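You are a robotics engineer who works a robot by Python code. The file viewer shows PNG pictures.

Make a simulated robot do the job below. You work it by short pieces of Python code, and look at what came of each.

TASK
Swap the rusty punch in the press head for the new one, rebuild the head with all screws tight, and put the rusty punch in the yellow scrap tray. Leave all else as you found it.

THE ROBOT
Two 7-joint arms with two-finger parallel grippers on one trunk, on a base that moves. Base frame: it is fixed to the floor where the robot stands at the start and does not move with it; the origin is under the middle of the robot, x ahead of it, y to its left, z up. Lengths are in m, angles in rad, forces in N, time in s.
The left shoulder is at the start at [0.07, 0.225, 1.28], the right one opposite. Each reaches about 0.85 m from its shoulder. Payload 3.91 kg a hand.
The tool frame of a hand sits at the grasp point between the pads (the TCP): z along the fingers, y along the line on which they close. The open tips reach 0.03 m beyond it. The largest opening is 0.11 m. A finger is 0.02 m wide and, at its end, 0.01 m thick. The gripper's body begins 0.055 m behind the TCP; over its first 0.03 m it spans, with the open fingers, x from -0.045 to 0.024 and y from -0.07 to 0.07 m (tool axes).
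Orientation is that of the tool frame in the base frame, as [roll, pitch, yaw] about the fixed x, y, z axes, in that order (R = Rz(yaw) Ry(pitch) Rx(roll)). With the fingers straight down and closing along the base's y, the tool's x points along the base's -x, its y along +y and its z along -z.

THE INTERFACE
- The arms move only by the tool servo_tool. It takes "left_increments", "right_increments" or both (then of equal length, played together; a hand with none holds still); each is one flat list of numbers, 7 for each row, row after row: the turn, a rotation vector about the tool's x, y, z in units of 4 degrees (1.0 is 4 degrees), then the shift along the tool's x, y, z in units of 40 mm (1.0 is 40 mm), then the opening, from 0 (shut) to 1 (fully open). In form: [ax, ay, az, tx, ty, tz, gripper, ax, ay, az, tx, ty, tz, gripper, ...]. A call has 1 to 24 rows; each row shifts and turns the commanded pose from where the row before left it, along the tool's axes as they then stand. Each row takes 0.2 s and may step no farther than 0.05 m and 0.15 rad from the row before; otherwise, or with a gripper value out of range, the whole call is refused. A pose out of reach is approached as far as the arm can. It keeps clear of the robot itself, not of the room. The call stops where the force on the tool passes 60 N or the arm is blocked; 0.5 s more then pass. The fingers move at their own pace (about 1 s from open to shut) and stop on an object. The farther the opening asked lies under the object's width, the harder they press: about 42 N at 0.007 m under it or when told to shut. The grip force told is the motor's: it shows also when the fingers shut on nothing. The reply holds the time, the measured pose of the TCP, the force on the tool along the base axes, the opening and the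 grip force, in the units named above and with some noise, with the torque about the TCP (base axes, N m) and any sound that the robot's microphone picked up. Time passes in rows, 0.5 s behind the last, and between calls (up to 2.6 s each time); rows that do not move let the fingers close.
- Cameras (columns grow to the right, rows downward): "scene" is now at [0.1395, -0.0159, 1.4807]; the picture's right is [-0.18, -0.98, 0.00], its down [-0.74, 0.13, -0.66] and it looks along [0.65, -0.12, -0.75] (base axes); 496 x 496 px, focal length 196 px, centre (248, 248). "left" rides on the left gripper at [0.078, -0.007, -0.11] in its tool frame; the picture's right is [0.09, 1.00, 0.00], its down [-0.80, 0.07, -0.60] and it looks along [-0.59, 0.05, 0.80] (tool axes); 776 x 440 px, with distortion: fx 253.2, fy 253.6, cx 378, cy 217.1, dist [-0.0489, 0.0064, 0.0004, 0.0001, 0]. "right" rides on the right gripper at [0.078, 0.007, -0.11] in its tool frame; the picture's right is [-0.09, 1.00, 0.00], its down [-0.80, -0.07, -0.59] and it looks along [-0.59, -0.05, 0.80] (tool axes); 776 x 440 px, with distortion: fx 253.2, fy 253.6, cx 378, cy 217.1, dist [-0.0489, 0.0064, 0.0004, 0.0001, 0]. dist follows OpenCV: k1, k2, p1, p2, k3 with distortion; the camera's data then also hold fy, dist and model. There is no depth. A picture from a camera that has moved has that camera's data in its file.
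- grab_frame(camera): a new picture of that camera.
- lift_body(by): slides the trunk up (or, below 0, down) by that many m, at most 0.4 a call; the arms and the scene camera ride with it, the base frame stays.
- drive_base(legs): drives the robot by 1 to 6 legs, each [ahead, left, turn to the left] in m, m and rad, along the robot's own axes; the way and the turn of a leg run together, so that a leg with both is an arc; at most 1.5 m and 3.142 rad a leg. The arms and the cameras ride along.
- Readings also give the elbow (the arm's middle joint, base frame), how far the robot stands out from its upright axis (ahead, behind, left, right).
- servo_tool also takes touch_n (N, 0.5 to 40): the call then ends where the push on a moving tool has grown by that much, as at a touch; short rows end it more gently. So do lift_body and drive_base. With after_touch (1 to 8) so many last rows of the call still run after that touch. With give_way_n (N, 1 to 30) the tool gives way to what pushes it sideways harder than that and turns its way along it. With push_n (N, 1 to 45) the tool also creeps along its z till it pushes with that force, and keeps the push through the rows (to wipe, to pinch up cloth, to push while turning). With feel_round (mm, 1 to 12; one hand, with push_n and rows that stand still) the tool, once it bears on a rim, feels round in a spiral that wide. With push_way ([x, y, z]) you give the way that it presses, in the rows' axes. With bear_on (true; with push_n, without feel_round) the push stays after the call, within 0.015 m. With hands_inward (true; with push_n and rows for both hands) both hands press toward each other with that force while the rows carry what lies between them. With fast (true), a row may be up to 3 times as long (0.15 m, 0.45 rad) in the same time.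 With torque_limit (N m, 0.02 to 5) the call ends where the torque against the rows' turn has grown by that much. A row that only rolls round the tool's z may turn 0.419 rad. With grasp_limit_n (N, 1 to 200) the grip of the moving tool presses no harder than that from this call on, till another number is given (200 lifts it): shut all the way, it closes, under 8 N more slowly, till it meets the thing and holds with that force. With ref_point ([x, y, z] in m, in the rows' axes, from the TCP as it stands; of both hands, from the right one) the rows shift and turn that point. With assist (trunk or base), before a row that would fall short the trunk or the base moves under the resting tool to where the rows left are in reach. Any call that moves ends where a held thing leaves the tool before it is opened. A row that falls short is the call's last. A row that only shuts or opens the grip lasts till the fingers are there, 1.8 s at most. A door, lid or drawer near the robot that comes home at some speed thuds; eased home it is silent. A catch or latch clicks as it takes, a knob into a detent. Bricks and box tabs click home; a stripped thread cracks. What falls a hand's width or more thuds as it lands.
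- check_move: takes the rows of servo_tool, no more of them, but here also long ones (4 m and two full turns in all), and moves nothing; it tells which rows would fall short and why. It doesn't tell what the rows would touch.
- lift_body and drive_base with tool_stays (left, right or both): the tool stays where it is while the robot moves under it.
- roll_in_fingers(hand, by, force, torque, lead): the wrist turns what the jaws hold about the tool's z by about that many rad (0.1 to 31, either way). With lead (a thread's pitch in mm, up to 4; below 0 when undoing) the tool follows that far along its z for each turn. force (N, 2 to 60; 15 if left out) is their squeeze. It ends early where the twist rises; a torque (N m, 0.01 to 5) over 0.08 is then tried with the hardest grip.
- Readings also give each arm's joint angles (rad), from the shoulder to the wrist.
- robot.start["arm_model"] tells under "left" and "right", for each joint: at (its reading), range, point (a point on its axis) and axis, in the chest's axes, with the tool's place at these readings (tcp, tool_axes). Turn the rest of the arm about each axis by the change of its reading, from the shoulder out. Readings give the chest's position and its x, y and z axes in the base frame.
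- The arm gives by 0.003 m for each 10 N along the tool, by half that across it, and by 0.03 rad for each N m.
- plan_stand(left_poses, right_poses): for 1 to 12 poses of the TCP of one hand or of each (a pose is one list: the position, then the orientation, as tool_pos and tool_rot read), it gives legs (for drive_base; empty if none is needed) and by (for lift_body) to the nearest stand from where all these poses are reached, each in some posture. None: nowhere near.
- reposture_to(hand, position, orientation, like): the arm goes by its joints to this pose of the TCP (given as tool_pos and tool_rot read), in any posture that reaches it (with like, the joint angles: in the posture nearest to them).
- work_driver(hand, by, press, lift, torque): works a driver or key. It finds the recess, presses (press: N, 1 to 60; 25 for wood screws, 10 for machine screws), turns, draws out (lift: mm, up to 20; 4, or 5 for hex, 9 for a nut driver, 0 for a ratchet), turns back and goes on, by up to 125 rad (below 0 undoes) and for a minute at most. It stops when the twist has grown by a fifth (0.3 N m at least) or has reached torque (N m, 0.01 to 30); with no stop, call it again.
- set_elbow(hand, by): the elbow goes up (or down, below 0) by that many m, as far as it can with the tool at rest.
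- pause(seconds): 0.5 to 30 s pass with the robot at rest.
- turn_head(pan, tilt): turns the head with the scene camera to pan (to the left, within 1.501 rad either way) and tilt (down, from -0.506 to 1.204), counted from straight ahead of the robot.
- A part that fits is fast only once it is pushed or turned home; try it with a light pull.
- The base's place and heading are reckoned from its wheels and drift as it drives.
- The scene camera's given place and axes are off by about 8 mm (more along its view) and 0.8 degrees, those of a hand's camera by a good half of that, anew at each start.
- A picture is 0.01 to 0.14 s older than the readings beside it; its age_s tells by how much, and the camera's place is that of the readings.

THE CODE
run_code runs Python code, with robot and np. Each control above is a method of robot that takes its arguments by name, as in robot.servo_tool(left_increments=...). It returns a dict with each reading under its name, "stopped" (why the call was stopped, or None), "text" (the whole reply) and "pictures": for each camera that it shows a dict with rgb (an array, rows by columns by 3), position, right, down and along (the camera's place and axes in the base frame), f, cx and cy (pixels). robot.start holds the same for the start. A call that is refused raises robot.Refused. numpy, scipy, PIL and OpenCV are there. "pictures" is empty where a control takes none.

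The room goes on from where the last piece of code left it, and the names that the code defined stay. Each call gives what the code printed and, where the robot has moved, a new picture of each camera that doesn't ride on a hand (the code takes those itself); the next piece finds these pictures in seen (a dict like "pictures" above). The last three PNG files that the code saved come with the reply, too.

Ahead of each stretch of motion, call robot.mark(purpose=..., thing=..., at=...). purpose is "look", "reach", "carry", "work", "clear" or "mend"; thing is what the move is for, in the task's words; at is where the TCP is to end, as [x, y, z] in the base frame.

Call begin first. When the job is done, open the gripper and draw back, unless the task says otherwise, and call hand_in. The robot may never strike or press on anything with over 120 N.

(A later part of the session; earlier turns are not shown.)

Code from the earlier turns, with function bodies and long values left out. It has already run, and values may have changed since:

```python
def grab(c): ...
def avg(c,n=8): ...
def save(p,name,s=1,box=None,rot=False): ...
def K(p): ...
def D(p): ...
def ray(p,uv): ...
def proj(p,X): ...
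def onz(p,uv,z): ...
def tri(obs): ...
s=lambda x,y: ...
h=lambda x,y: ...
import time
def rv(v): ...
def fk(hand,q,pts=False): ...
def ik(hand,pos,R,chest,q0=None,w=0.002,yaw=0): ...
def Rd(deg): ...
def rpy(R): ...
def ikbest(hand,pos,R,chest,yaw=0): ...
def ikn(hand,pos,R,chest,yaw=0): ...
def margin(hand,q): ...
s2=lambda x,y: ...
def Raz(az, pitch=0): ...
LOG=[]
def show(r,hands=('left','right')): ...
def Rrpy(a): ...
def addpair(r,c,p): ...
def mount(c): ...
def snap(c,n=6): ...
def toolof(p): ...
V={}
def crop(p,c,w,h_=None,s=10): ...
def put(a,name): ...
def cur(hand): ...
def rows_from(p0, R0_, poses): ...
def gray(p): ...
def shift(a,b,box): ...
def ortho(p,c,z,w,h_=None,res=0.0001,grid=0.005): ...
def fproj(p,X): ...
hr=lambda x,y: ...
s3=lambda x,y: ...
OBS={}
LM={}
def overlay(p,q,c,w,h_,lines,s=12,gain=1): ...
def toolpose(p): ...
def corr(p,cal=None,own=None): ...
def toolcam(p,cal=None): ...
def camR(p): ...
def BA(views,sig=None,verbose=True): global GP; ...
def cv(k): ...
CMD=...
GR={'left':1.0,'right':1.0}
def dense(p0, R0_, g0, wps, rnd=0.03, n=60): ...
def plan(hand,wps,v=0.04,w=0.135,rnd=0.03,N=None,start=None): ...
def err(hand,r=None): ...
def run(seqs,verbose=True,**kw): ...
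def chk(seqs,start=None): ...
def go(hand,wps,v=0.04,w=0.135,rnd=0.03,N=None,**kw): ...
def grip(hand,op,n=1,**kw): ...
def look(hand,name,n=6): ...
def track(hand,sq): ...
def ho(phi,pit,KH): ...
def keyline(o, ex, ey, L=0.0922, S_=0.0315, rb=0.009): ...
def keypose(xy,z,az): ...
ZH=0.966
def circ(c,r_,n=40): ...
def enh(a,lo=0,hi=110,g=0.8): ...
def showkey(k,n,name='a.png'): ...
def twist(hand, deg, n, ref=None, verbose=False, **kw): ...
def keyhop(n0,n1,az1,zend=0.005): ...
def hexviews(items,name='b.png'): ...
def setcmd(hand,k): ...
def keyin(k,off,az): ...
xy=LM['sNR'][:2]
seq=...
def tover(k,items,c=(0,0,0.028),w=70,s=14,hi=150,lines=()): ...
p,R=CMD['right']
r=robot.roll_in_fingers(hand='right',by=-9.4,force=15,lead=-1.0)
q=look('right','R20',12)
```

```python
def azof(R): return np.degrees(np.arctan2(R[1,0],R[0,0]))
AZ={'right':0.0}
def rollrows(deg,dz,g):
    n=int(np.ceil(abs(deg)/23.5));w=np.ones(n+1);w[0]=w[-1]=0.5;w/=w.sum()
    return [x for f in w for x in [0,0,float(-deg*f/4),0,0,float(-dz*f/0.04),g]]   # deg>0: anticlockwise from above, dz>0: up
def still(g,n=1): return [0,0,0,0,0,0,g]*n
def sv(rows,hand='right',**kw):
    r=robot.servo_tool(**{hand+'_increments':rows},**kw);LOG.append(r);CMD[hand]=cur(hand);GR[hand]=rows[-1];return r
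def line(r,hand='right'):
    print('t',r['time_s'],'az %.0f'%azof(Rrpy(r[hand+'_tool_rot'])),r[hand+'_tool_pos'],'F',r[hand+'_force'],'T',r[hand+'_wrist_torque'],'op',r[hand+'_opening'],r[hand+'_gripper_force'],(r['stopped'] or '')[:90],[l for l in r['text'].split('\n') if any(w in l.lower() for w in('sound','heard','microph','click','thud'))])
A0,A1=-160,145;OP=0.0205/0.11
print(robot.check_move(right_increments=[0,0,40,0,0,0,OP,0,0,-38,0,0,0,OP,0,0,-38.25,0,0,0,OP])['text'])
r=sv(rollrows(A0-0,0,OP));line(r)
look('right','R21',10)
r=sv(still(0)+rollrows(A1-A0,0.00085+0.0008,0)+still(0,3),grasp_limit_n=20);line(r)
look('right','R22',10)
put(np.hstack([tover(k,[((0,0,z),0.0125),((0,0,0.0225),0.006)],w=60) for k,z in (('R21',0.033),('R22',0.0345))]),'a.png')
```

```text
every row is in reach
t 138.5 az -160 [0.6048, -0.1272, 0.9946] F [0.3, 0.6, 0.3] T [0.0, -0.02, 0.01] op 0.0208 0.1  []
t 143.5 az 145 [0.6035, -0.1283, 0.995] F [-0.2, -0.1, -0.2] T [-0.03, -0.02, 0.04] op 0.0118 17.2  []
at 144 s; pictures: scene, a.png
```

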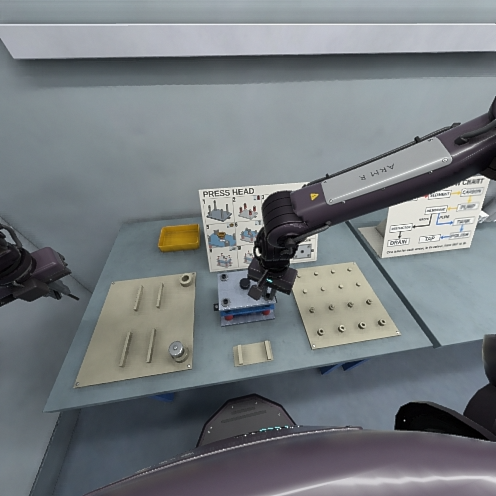

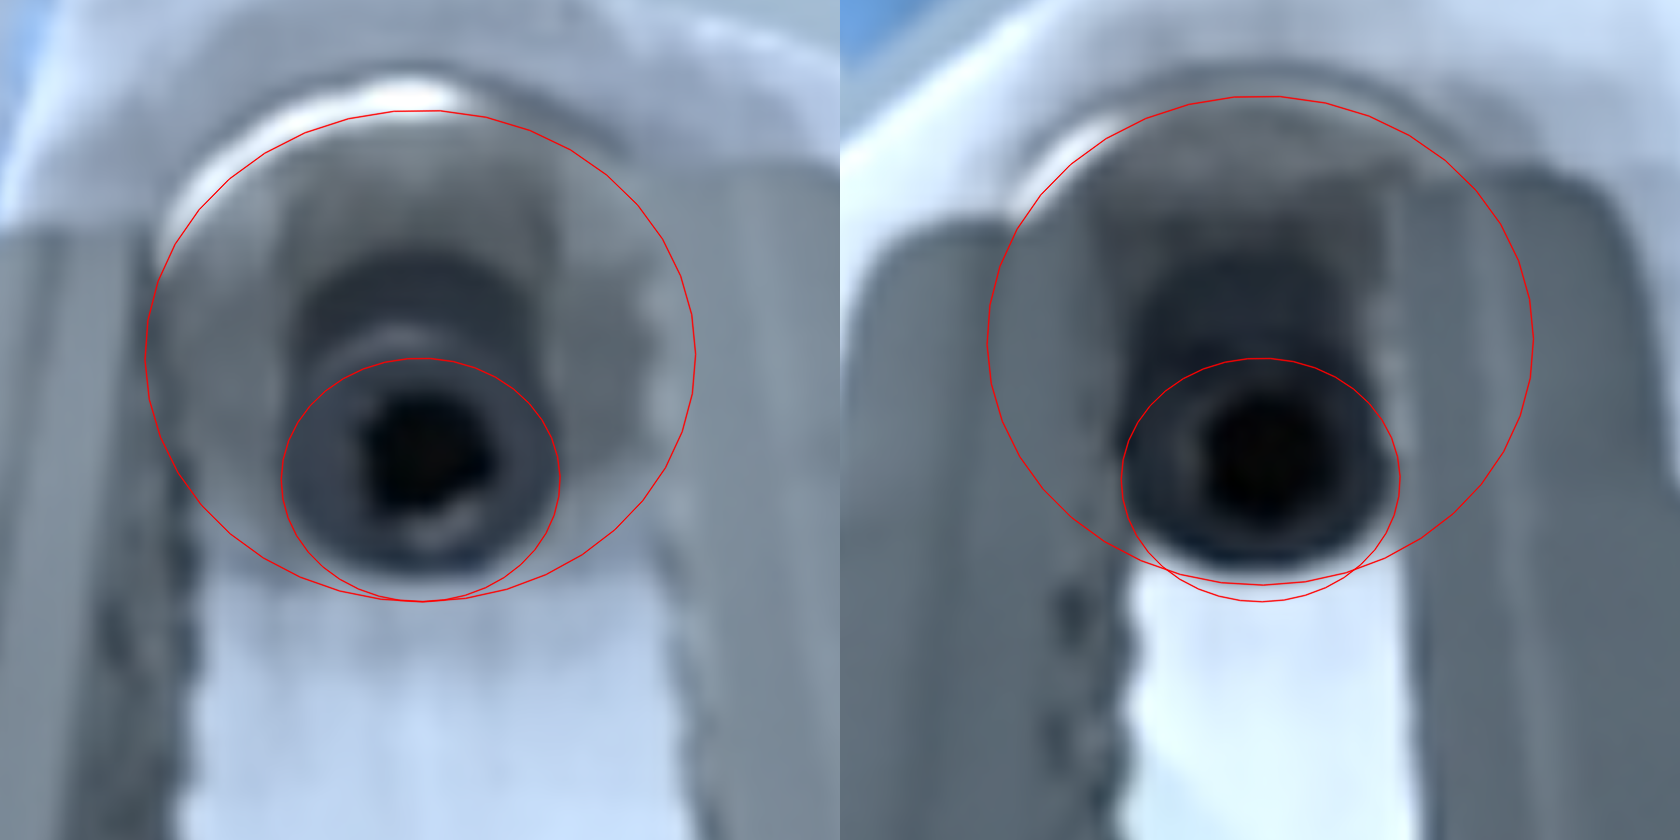

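```python
r=sv([0,0,0,0,0,-0.025,0]*2+still(0,3));line(r)
look('right','R23',10);print(V['R22']['tool'][0],V['R23']['tool'][0])
put(np.hstack([tover(k,[((0,0,z),0.012),((0,0,0.024),0.006)],w=60) for k,z in (('R22',0.0345),('R23',0.0365))]),'a.png')
```

```text
t 144.6 az 145 [0.6035, -0.1283, 0.9951] F [-0.4, -0.8, -6.2] T [0.01, 0.0, -0.01] op 0.0118 17.5  []
[ 0.6038 -0.1286  0.9946] [ 0.6038 -0.1286  0.9947]
at 145 s; pictures: scene, a.png
```

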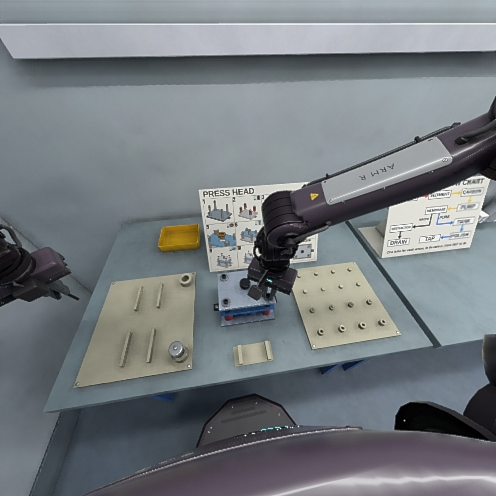

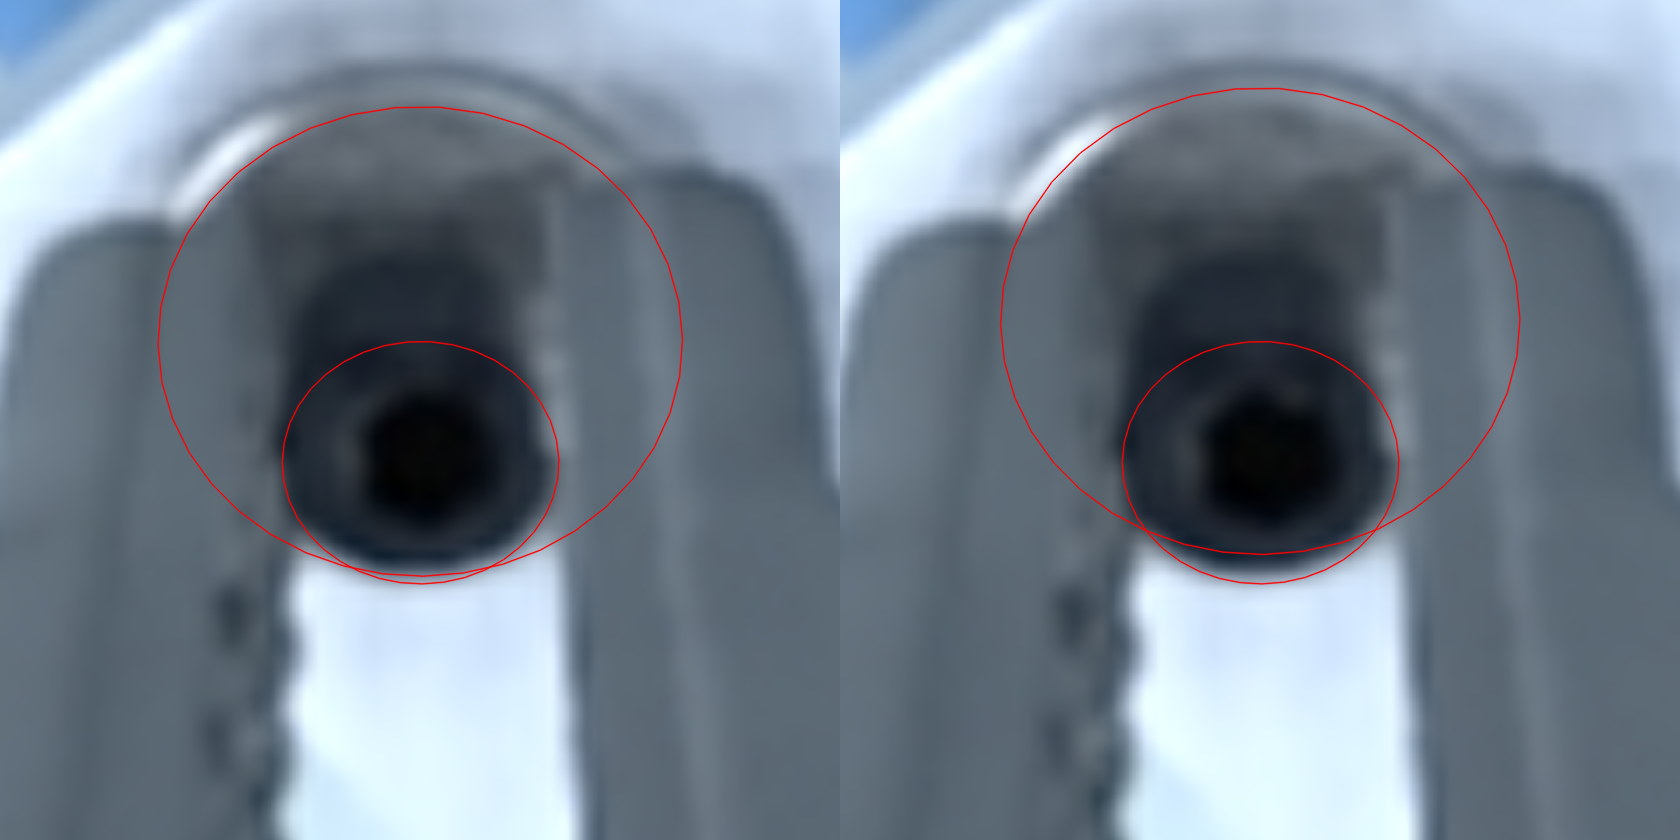

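```python
def backstroke(dz,hand='right'):
    # open, roll back to the start of the stroke
    return sv([0,0,0,0,0,-dz/0.04,OP]+still(OP)+rollrows(A0-A1,0,OP))
def undostroke(lead,pull):
    return sv(still(0)+rollrows(A1-A0,lead,0)+[0,0,0,0,0,-pull/0.04,0]+still(0,3),grasp_limit_n=20)
pull=0.002;ims=[]
for i in range(3):
    r=backstroke(-pull);line(r)
    if r['stopped']: break
    pull=0.0015
    r=undostroke(0.001,pull);line(r)
    k='R24_%d'%i;look('right',k,8);print(V[k]['tool'][0])
    ims.append(tover(k,[((0,0,0.0345),0.012),((0,0,0.024),0.006)],w=60,s=10))
    if r['stopped'] or r['right_force'][2]>-1.2: break
put(np.hstack(ims),'a.png');print(V['R21']['tool'][0])
```

```text
t 148.4 az -160 [0.6027, -0.1261, 0.9959] F [-0.9, 0.2, -1.0] T [-0.03, 0.01, 0.02] op 0.0209 0.2  []
t 153.5 az 145 [0.6031, -0.128, 0.9969] F [-1.9, 1.0, -5.0] T [0.06, 0.06, -0.01] op 0.0117 17.1  []
[ 0.6033 -0.1288  0.9972]
t 157.2 az -160 [0.6034, -0.128, 0.9968] F [0.0, -0.4, 0.3] T [0.0, 0.02, 0.02] op 0.0211 0.0  []
t 162.1 az 145 [0.6052, -0.1284, 0.998] F [-0.3, -0.4, -4.9] T [-0.01, -0.03, -0.01] op 0.0125 17.9  []
[ 0.6046 -0.1288  0.9981]
t 165.7 az -160 [0.6045, -0.1258, 0.999] F [1.4, 0.0, -0.5] T [0.0, 0.0, 0.02] op 0.0209 0.0  []
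t 170.9 az 145 [0.604, -0.1279, 0.9999] F [0.4, 0.5, 0.3] T [0.0, -0.02, -0.03] op 0.0122 17.1  []
[ 0.6036 -0.1283  1.0002]
[ 0.6043 -0.1281  0.9949]
at 171 s; pictures: scene, a.png
```

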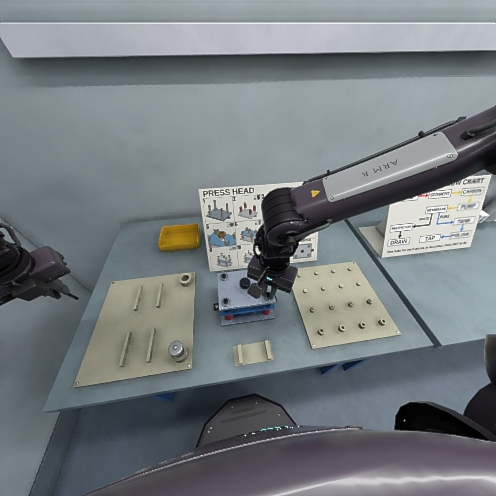

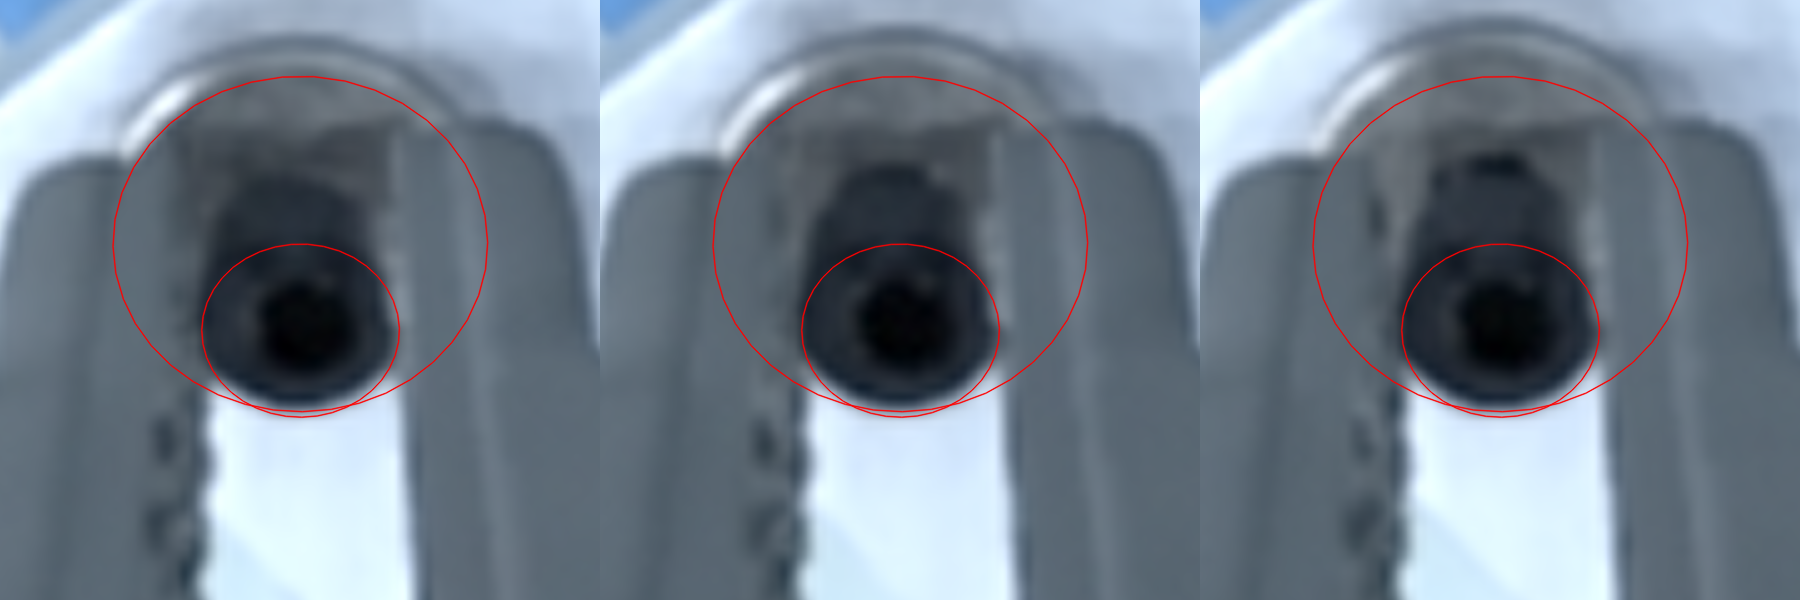

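```python
OBS['R18']={k:hr(*v) for k,v in dict(rNR=(218,471),rNL=(606,455),h4=(216,499),h3=(321,495),h2=(428,491),h1=(537,487),p31=(470,763),p32=(326,767),tabR=(724,728),lNR=(1138,430),lNL=(1495,412),pin=(1264,398),cNL=(1154,489),cFL=(1356,874),sFR=(818,847),sNL=(1143,516),sFL=(1284,803),sNR=(799,536)).items()}
OBS['R20']={k:hr(*v) for k,v in dict(rNR=(187,451),rNL=(594,434),h4=(184,480),h3=(293,476),h2=(405,471),h1=(520,467),p31=(447,754),p32=(293,758),tabR=(715,718),lNR=(1145,412),lNL=(1508,398),pin=(1278,378),cNL=(1171,462),cFL=(1399,873)).items()}
OBS['L11']={k:hr(*v) for k,v in dict(rNL=(442,455),rNR=(94,519),h1=(378,488),h2=(286,505),h3=(192,522),h4=(94,540),cNR=(495,468),cFR=(464,711),lFR=(1045,782),lFL=(1435,647),cup=(1070,704),p31=(333,693),p32=(219,716),p41=(302,824),p42=(170,854),rFL=(362,870)).items()}
OBS['L16']={k:hr(*v) for k,v in dict(rNL=(654,471),rNR=(347,433),h1=(594,492),h2=(507,480),h3=(425,469),h4=(345,458),cNR=(748,562),cNL=(1094,602),lNR=(1133,527),lNL=(1514,570),pin=(1243,526),rFR=(40,819),p31=(511,709),p32=(404,690),p41=(455,847),p42=(338,822)).items()}
OBS['L18']={k:hr(*v) for k,v in dict(lFL=(692,823),lNL=(949,460),lFR=(414,549),cup=(443,526),rFL=(237,290),rFR=(127,182),tabL=(488,361),cFL=(327,337),cFR=(216,232)).items()}
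save(V['R21'],'r.png',2,rot=True);save(V['R22'],'r2.png',2,rot=True)
```

```text
at 171 s; pictures: r.png, r2.png
```

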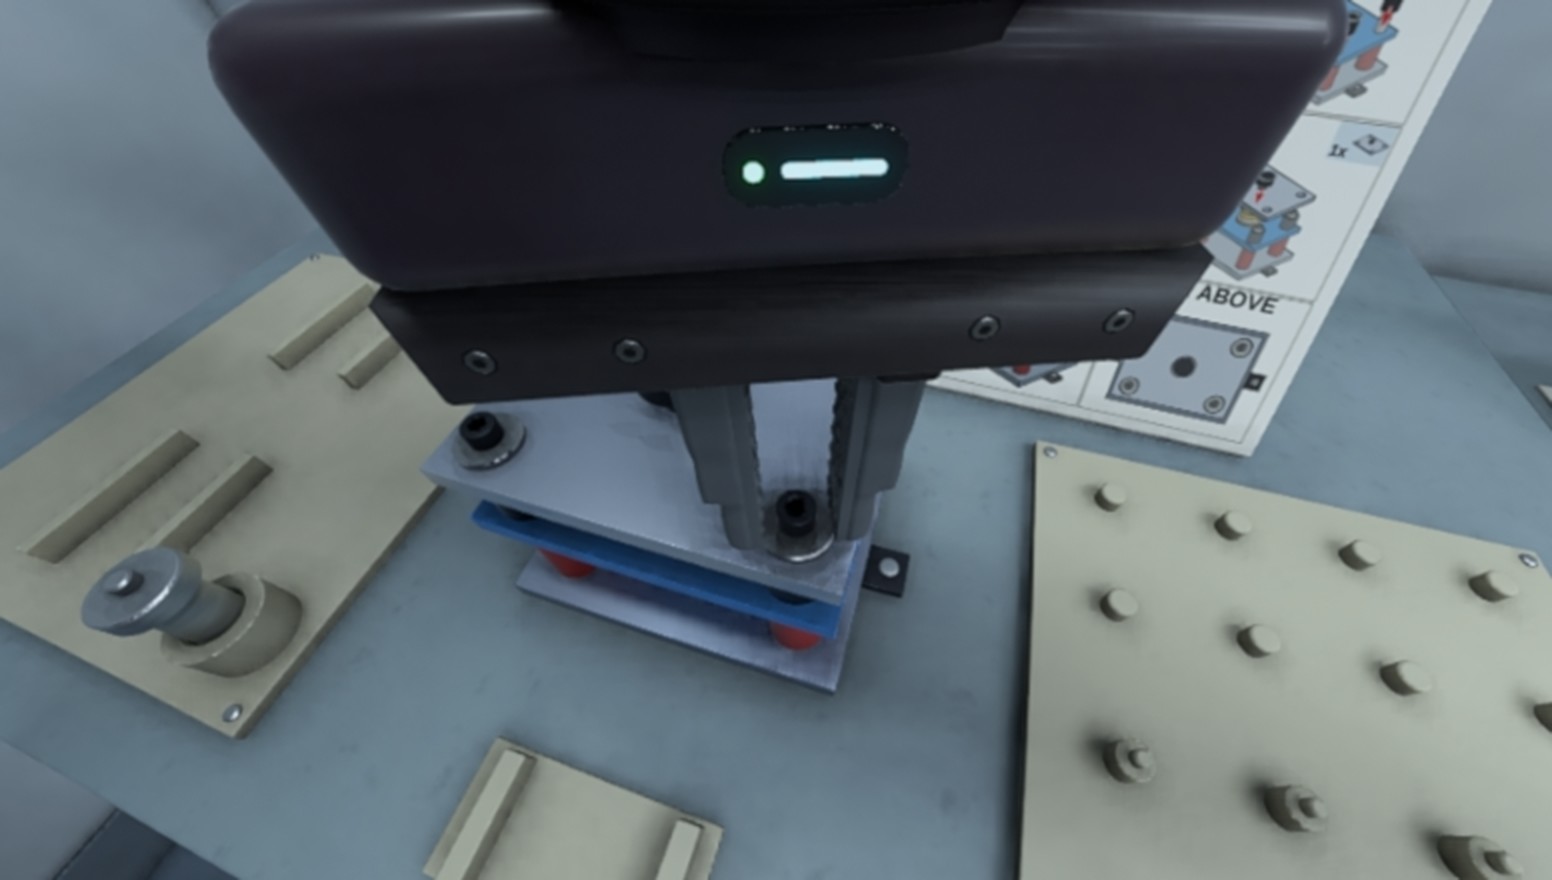

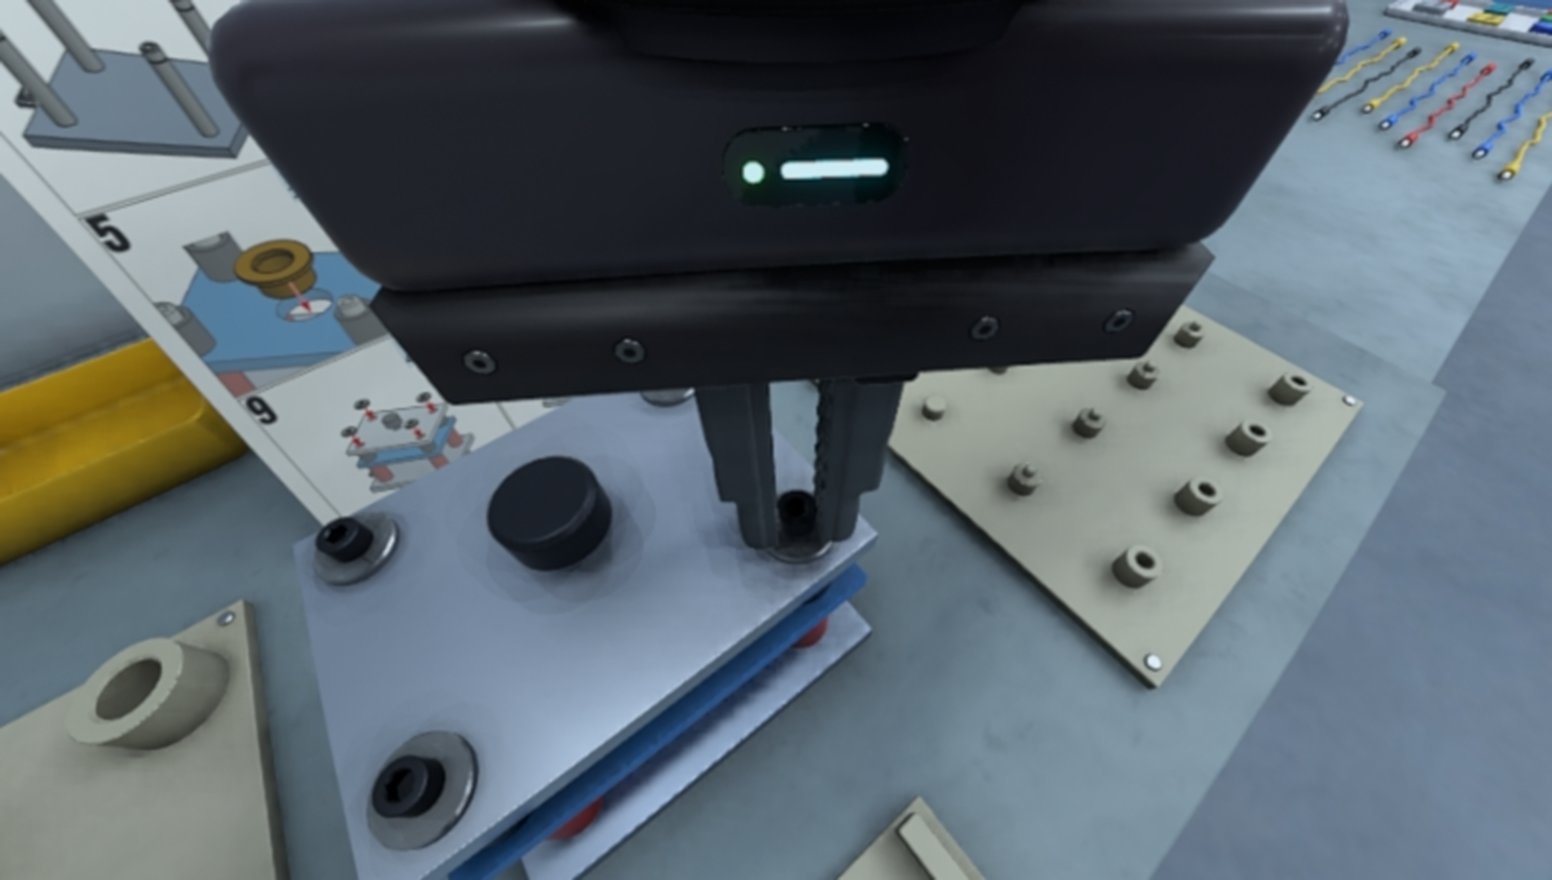

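```python
OBS['R21']={k:hr(*v) for k,v in dict(rFL=(1049,452),rFR=(1528,559),tabR=(889,567),lNR=(233,713),pin=(121,578),cNL=(423,468),cNR=(843,592),p31=(1122,603),p32=(1265,639),p41=(1113,494),p42=(1238,523),sNL=(476,423)).items()}
OBS['R22']={k:hr(*v) for k,v in dict(rNL=(1153,662),rNR=(1349,400),h1=(1143,561),h2=(1206,490),h3=(1256,432),h4=(1297,382),cNR=(876,534),cFL=(294,547),lFR=(226,618),cup=(129,690),sFL=(337,534),sNL=(398,787),p31=(935,405)).items()}
for v in ('L0','R0','S0'): pass
t0=time.time();BA(list(OBS));print(time.time()-t0)
```

```text
left [-2.1 -0.6 -4.  10.8 -1.4 -0.7] sd [0.1 0.3 0.4 1.  0.7 0.8]
right [ 0.1  1.7  0.5 -3.   0.1  4.1] sd [0.1 0.3 0.4 0.8 0.7 0.7]
scene [ 0.3 -0.2 15.3  5.2  1.2  2.3] sd [1.5 2.3 1.2 3.5 2.1 1.6]
base [ 0.001  -0.0002  0.0003] grip [ 0.0097  0.0299  0.0232  0.0454  0.0249 -0.0632]
{'fleft': [[0.4, -0.0], [0.8, 0.0], [0.1, -0.1], [-0.2, -0.0]], 'gleft': [[-0.2, 0.4], [-0.1, 0.3], [0.0, 0.0], [-0.2, -0.3]], 'fright': [[0.1, 0.0], [0.3, 0.1], [0.2, 0.8], [-0.4, 0.2]], 'gright': [[-0.3, 0.1], [0.1, 0.1], [-0.1, -0.3], [-0.3, -0.2]]}
L1 rms 0.41 own [-0.3 -0.5  0.7 -0.1  0.1  0.7] [('cFL', array([ 1.4, -0.2])), ('sNL', array([-0.9,  0. ]))]
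R1 rms 0.37 own [-0.1  0.7  0.6 -0.4  0.9  0.3] []
R2 rms 0.61 own [-0.7 -0.2  0.3 -2.1  0.1 -0.3] [('rFL', array([-0.3, -1.8]))]
S1 rms 0.31 own [ 0.2 -0.  -0.2 -0.1 -0.1  0.1] []
L0 rms 0.47 own [ 0.2 -0.2  1.4  0.  -0.1  0.1] [('rFR', array([ 0.7, -1. ]))]
R0 rms 0.38 own [-0.1  0.2  0.8  0.1 -0.4  0.4] []
S0 rms 0.31 own [-0.1  0.   0.2  0.1  0.  -0.1] []
L9 rms 0.41 own [ 0.4 -0.1 -1.   0.4  1.3 -0.2] [('pin', array([ 1. , -0.3])), ('sNR', array([-1. , -0.9]))]
R9 rms 0.34 own [ 0.5  0.2 -0.6  0.3 -0.9 -1. ] []
R5 rms 0.36 own [-0.   0.2 -0.2 -1.5 -0.7  0.1] []
L5 rms 0.41 own [ 0.9  0.1 -0.4  0.3 -1.2  0.2] [('sNL', array([-1.1, -0.2]))]
R18 rms 0.27 own [-0.2 -0.3 -0.9  1.  -0.5  1.5] []
R20 rms 0.33 own [ 0.4 -0.3 -0.1 -0.4 -0.9 -0.6] [('p31', array([1. , 0.2]))]
L11 rms 0.39 own [ 0.3 -0.2  0.2  0.7 -1.3  0.3] [('cNR', array([ 0.6, -1.1]))]
L16 rms 0.33 own [ 0.2  0.4 -0.1  0.6 -0.6 -1.2] [('cNR', array([-0.5,  1. ]))]
L18 rms 0.64 own [-0.1 -0.6 -0.2 -0.5  0.9  0.5] [('cFL', array([ 2.1, -0.2])), ('cFR', array([-0.4, -1. ]))]
R21 rms 0.52 own [-1.7  0.2 -0.7  0.1 -0.1  0.9] [('cNL', array([0.9, 0.2])), ('pin', array([ 0.1, -1.1])), ('rFL', array([-0.1,  0.9]))]
R22 rms 0.37 own [-0.6  0.5  0.9  0.  -0.5 -0.1] [('cup', array([0.3, 1.2]))]
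cFL [0.7108 0.0078 0.9546] [0.3 0.4 0.6]
cFR [ 0.7041 -0.1522  0.9539] [0.3 0.4 0.7]
cNL [0.5918 0.0124 0.9549] [0.3 0.3 0.6]
cNR [ 0.5855 -0.1468  0.955 ] [0.3 0.3 0.6]
cup [0.7657 0.1252 0.88  ] [0.4 0.5 0.7]
h1 [ 0.5098 -0.2744  0.8701] [0.4 0.4 0.7]
h2 [ 0.5069 -0.3403  0.8705] [0.4 0.5 0.7]
h3 [ 0.5049 -0.4053  0.8716] [0.5 0.7 0.9]
h4 [ 0.5021 -0.4722  0.8712] [0.5 0.7 0.8]
lFL [0.8079 0.3856 0.8571] [0.6 0.7 0.9]
lFR [0.7969 0.1022 0.8563] [0.5 0.4 0.8]
lNL [0.5044 0.3976 0.8562] [0.5 0.8 0.8]
lNR [0.4933 0.1137 0.8564] [0.4 0.4 0.7]
mark [ 0.4788 -0.0635  0.8733] [0.5 0.5 1. ]
p31 [ 0.6498 -0.28    0.8629] [0.3 0.4 0.7]
p32 [ 0.6473 -0.3464  0.8626] [0.4 0.5 0.7]
p41 [ 0.7146 -0.2828  0.8629] [0.4 0.5 0.8]
p42 [ 0.7124 -0.3492  0.862 ] [0.4 0.7 0.8]
pin [0.5261 0.1345 0.9221] [0.3 0.4 0.6]
rFL [ 0.7422 -0.2504  0.8576] [0.4 0.5 0.8]
rFR [ 0.7325 -0.5153  0.8565] [0.7 1.4 1.2]
rNL [ 0.4794 -0.2413  0.8569] [0.4 0.4 0.7]
rNR [ 0.4688 -0.5046  0.8567] [0.5 0.8 0.9]
sFL [ 0.6928 -0.0112  0.9665] [0.3 0.3 0.6]
sFR [ 0.6877 -0.1316  0.9657] [0.3 0.3 0.6]
sNL [ 0.6085 -0.0078  0.967 ] [0.2 0.3 0.6]
sNR [ 0.6036 -0.1279  0.9664] [0.3 0.3 0.6]
tabL [0.6518 0.0268 0.8563] [0.4 0.4 1. ]
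tabR [ 0.6439 -0.1669  0.8557] [0.3 0.3 0.8]
6.350183963775635
at 171 s; pictures: none, as the robot has not moved
```

```python
def azpath(wps): return [(np.array(w[0],float),Raz(w[1]))+tuple(w[2:]) for w in wps]
def to_holder(k,hn,z=0.926,az=0):
    setcmd('right',k);p,R=CMD['right'];a0=azof(R);H=LM[hn]
    d=(H-p)[:2];ex=np.array([p[0]+d[0]*0.6,min(p[1]+d[1]*0.6,-0.215),1.005 if p[1]<-0.1 else 1.02])
    robot.mark(purpose='carry',thing='screw to its holder',at=[H[0],H[1],0.905])
    return go('right',[(p+[0,0,0.03],R),(ex,Raz(a0+(az-a0)*0.55)),([H[0],H[1],z+0.035],Raz(az+(a0-az)*0.05)),([H[0],H[1],z],Raz(az))],rnd=[0.012,0.04,0.02],w=0.145)
r=to_holder('R24_2','h1',az=30)
q=look('right','R25',12)
def wover(k,items,c,w=70,s=12,hi=190):
    p=dict(V[k]);q=corr(V[k]);p['rgb']=enh(p['rgb'],0,hi,0.75)
    return overlay(p,q,fproj(q,c),w,w,[circ(c_,r_) for c_,r_ in items],s=s)
put(np.hstack([wover('R25',[(LM['h1'],0.0035),(LM['h1'],0.008)],LM['h1']+[0,0,0.012]),tover('R25',[((0,0,0.025),0.006),((0,0,0.0335),0.006),((0,0,0.0455),0.003)],c=(0,0,0.042),s=12)]),'a.png')
save(V['R25'],'r.png',2,rot=True)
```

```text
17 rows: every row is in reach
t 175.4 stopped: None | right joints allow a turn about the tool's z of: [4.014, -1.92]
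  right p [0.5095, -0.274, 0.9252] rpy [-3.141, -0.001, 0.522] F [0.3, 0.6, -0.5] T [-0.01, 0.0, 0.02] op 0.0122 g 17.4 q [ 1.8   1.23 -2.22  2.31 -1.19 -0.23 -1.08]
   err mm/mrad [-0.3  0.4 -0.8] [ 1.  -0.6 -1.6]
at 175 s; pictures: scene, a.png, r.png
```

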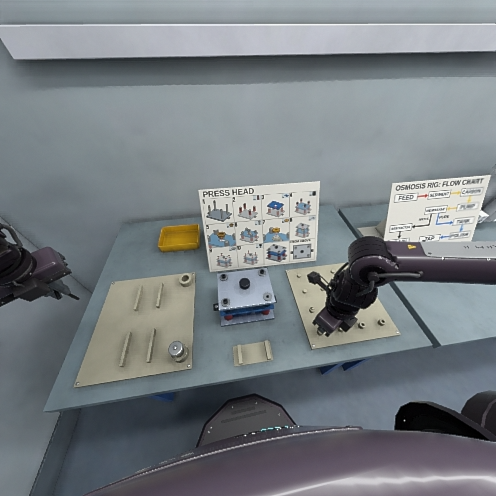

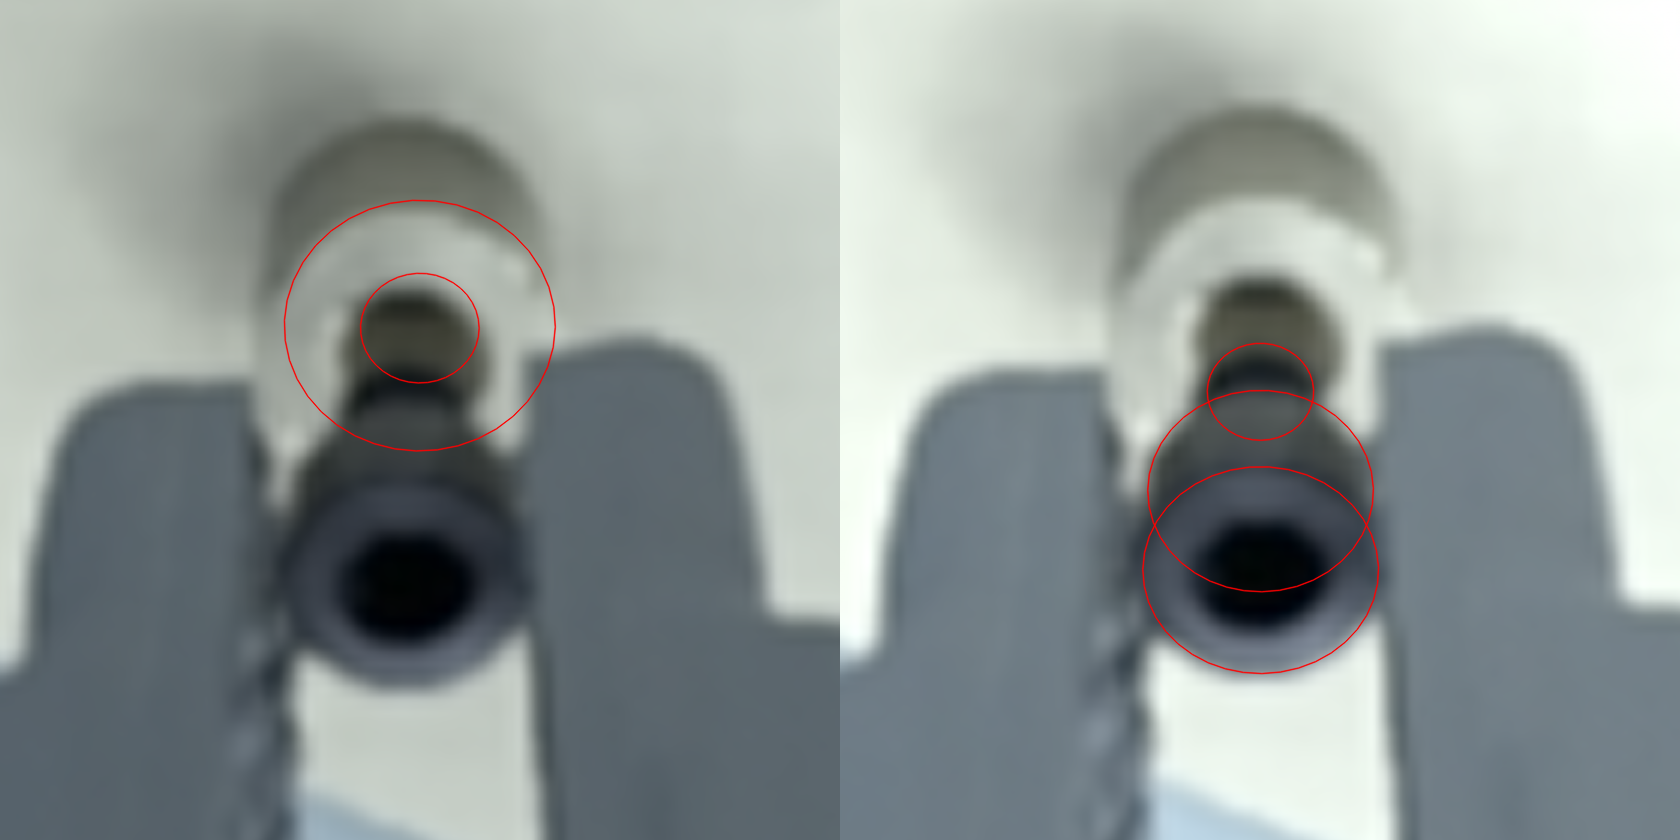

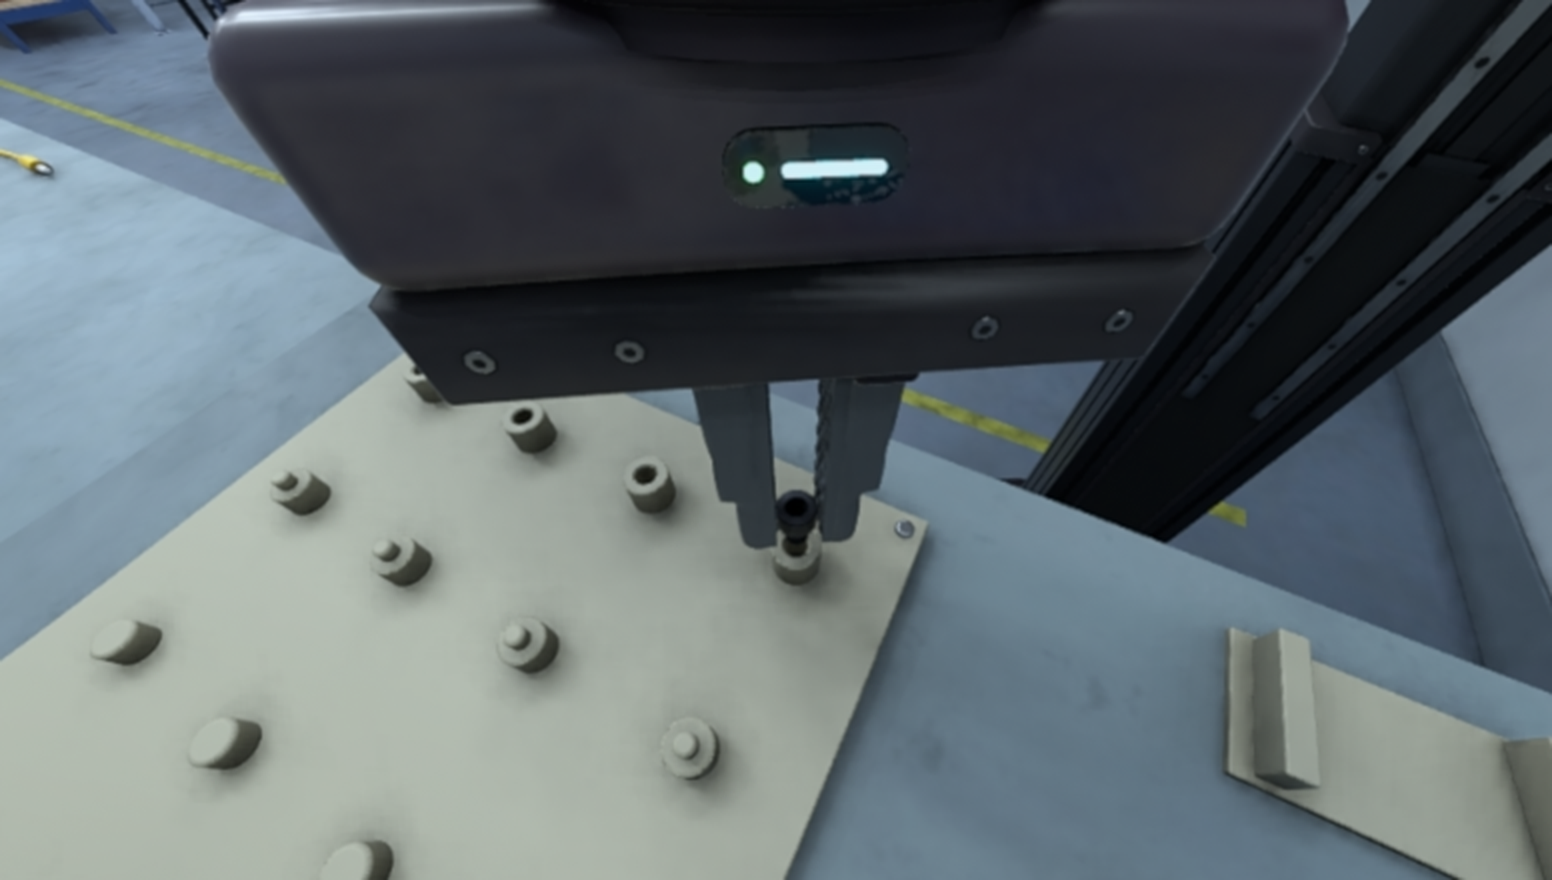

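```python
def lower(k,off,zs,touch=3,hand='right',R=None,g=None,**kw):
    setcmd(hand,k);p,R0_=CMD[hand];xy=(p+R0_@[off[0],off[1],0])[:2]
    if R is None: R=Raz(azof(R0_))
    seq=[(np.array([*xy,z]),R,GR[hand] if g is None else g) for z in zs]
    r=run({hand:seq},verbose=False,touch_n=touch,**kw);CMD[hand]=cur(hand);line(r,hand);return r
r=lower('R25',(-0.001,-0.00045),[0.923,0.92,0.917,0.9145,0.912,0.91,0.908,0.9065,0.905,0.9035,0.902,0.9005])
look('right','R26',12);print(V['R26']['tool'][0])
put(np.hstack([wover('R26',[(LM['h1'],0.00425),(LM['h1'],0.00875)],LM['h1']+[0,0,0.005]),tover('R26',[((0,0,0.025),0.006),((0,0,0.0335),0.00875)],c=(0,0,0.032),s=12)]),'a.png')
```

```text
t 178.2 az 30 [0.5103, -0.2736, 0.905] F [-0.1, -0.2, -0.5] T [-0.01, 0.02, -0.01] op 0.0122 17.4 stopped in row 11 (right hand): the force on the tool changed by as much as was asked; the []
[ 0.5102 -0.2743  0.9057]
at 178 s; pictures: scene, a.png
```

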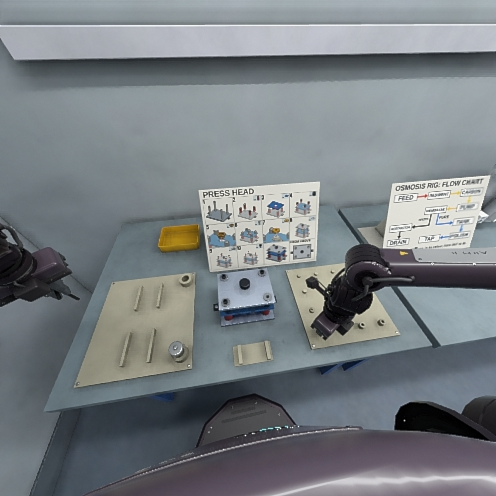

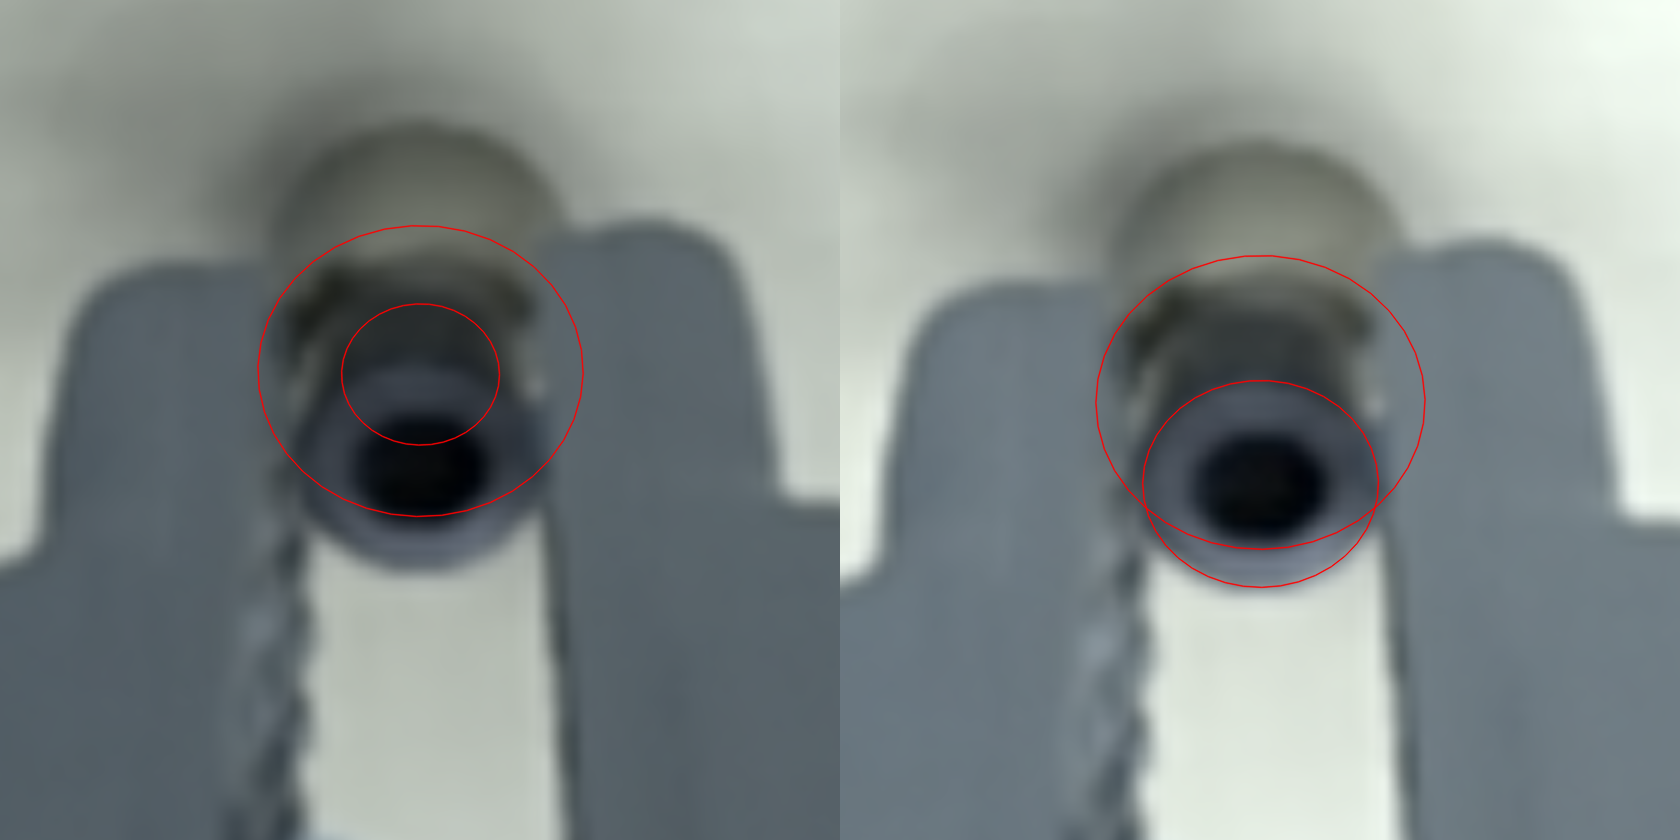

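```python
_rows_from=rows_from
def rows_from(p0,R0_,poses):
    a=np.array(_rows_from(p0,R0_,poses)).reshape(-1,7)
    for row in a:
        if abs(row[2])>2.1 and np.hypot(row[0],row[1])<0.15: row[0]=row[1]=0
    return [float(x) for x in a.ravel()]
HOLD={'h1':V['R26']['tool']}
def azsteps(a0,a1,fr): return [Raz(a0+(a1-a0)*f) for f in fr]
def holder_to_screw(k,sn,z=0.9937,a1=A0,op=0.0225):
    setcmd('right',k);p,R=CMD['right'];a0=azof(R);S_=LM[sn]
    robot.mark(purpose='clear',thing='screw in its holder',at=(p+[0,0,0.03]).tolist())
    grip('right',0.0205,verbose=False)
    Rs=azsteps(a0,a1,(0,0.45,0.95,1))
    mid=np.array([p[0]+(S_[0]-p[0])*0.45,min(p[1]+(S_[1]-p[1])*0.4,-0.22),1.01 if S_[1]<-0.1 else 1.03])
    wps=[(p+[0,0,0.035],Rs[0]),(mid,Rs[1],op)]
    if sn=='sFL': wps+=[([0.705,-0.12,1.04],Raz(a0+(a1-a0)*0.7))]
    if sn=='sNL': wps+=[([0.59,-0.10,1.035],Raz(a0+(a1-a0)*0.7))]
    wps+=[([S_[0],S_[1],1.03],Rs[2]),([S_[0],S_[1],z],Rs[3])]
    robot.mark(purpose='reach',thing='screw',at=[S_[0],S_[1],z])
    return go('right',wps,rnd=[0.015]+[0.04]*(len(wps)-3)+[0.015],w=0.3)
r=holder_to_screw('R26','sFR')
look('right','R27',12)
put(tover('R27',[((0,0,0.033),0.012),((0,0,0.025),0.006)],w=60),'a.png');save(V['R27'],'r.png',2,rot=True)
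```

```text
15 rows: every row is in reach
Traceback (most recent call last):
  File "code55", line 22, in <module>
    r=holder_to_screw('R26','sFR')
  File "code55", line 21, in holder_to_screw
    return go('right',wps,rnd=[0.015]+[0.04]*(len(wps)-3)+[0.015],w=0.3)
  File "code19", line 58, in go
    return run(sq,**kw)
  File "code19", line 42, in run
    r=robot.servo_tool(**args,**kw)
Refused: row 3 steps farther than a row can; nothing moved
at 179 s; pictures: scene
```

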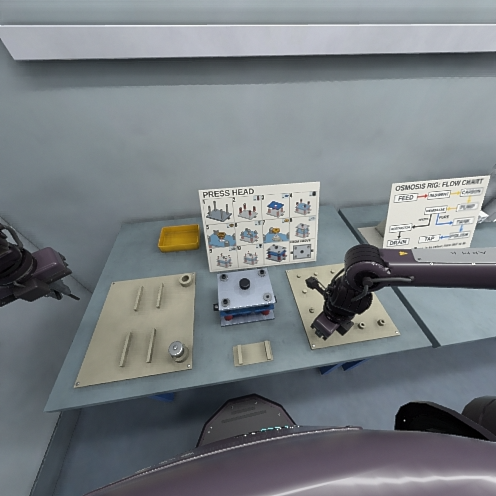

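```python
rows_from=_rows_from
def holder_to_screw(k,sn,z=0.9937,a1=-90,op=0.0225,release=True):
    setcmd('right',k);p,R=CMD['right'];a0=azof(R);S_=LM[sn]
    if release:
        robot.mark(purpose='clear',thing='screw in its holder',at=(p+[0,0,0.03]).tolist())
        grip('right',0.0205,verbose=False)
    Rs=azsteps(a0,a1,(0.08,0.45,0.9,1))
    mid=np.array([p[0]+(S_[0]-p[0])*0.45,min(p[1]+(S_[1]-p[1])*0.4,-0.22),1.01 if S_[1]<-0.1 else 1.03])
    wps=[(p+[0,0,0.035],Rs[0]),(mid,Rs[1],op)]
    if sn=='sFL': wps+=[([0.70,-0.12,1.045],Raz(a0+(a1-a0)*0.7))]
    if sn=='sNL': wps+=[([0.59,-0.10,1.035],Raz(a0+(a1-a0)*0.7))]
    wps+=[([S_[0],S_[1],1.03],Rs[2]),([S_[0],S_[1],z],Rs[3])]
    robot.mark(purpose='reach',thing='screw',at=[S_[0],S_[1],z])
    return go('right',wps,rnd=[0.015]+[0.04]*(len(wps)-3)+[0.015],w=0.145)
r=holder_to_screw('R26','sFR',release=False)
look('right','R27',12)
put(tover('R27',[((0,0,0.033),0.012),((0,0,0.025),0.006)],w=60),'a.png');save(V['R27'],'r.png',2,rot=True)
```

```text
17 rows: every row is in reach
t 183.4 stopped: None | right joints allow a turn about the tool's z of: [1.92, -4.363]
  right p [0.686, -0.1299, 0.9939] rpy [-3.138, 0.003, -1.568] F [0.5, -0.2, -0.2] T [0.01, 0.0, 0.03] op 0.0223 g 0.0 q [ 1.84  0.51 -2.01  1.72 -1.23  0.19  1.19]
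   err mm/mrad [-1.7  1.7  0.2] [ 3.  -3.6  2.8]
at 183 s; pictures: scene, a.png, r.png
```

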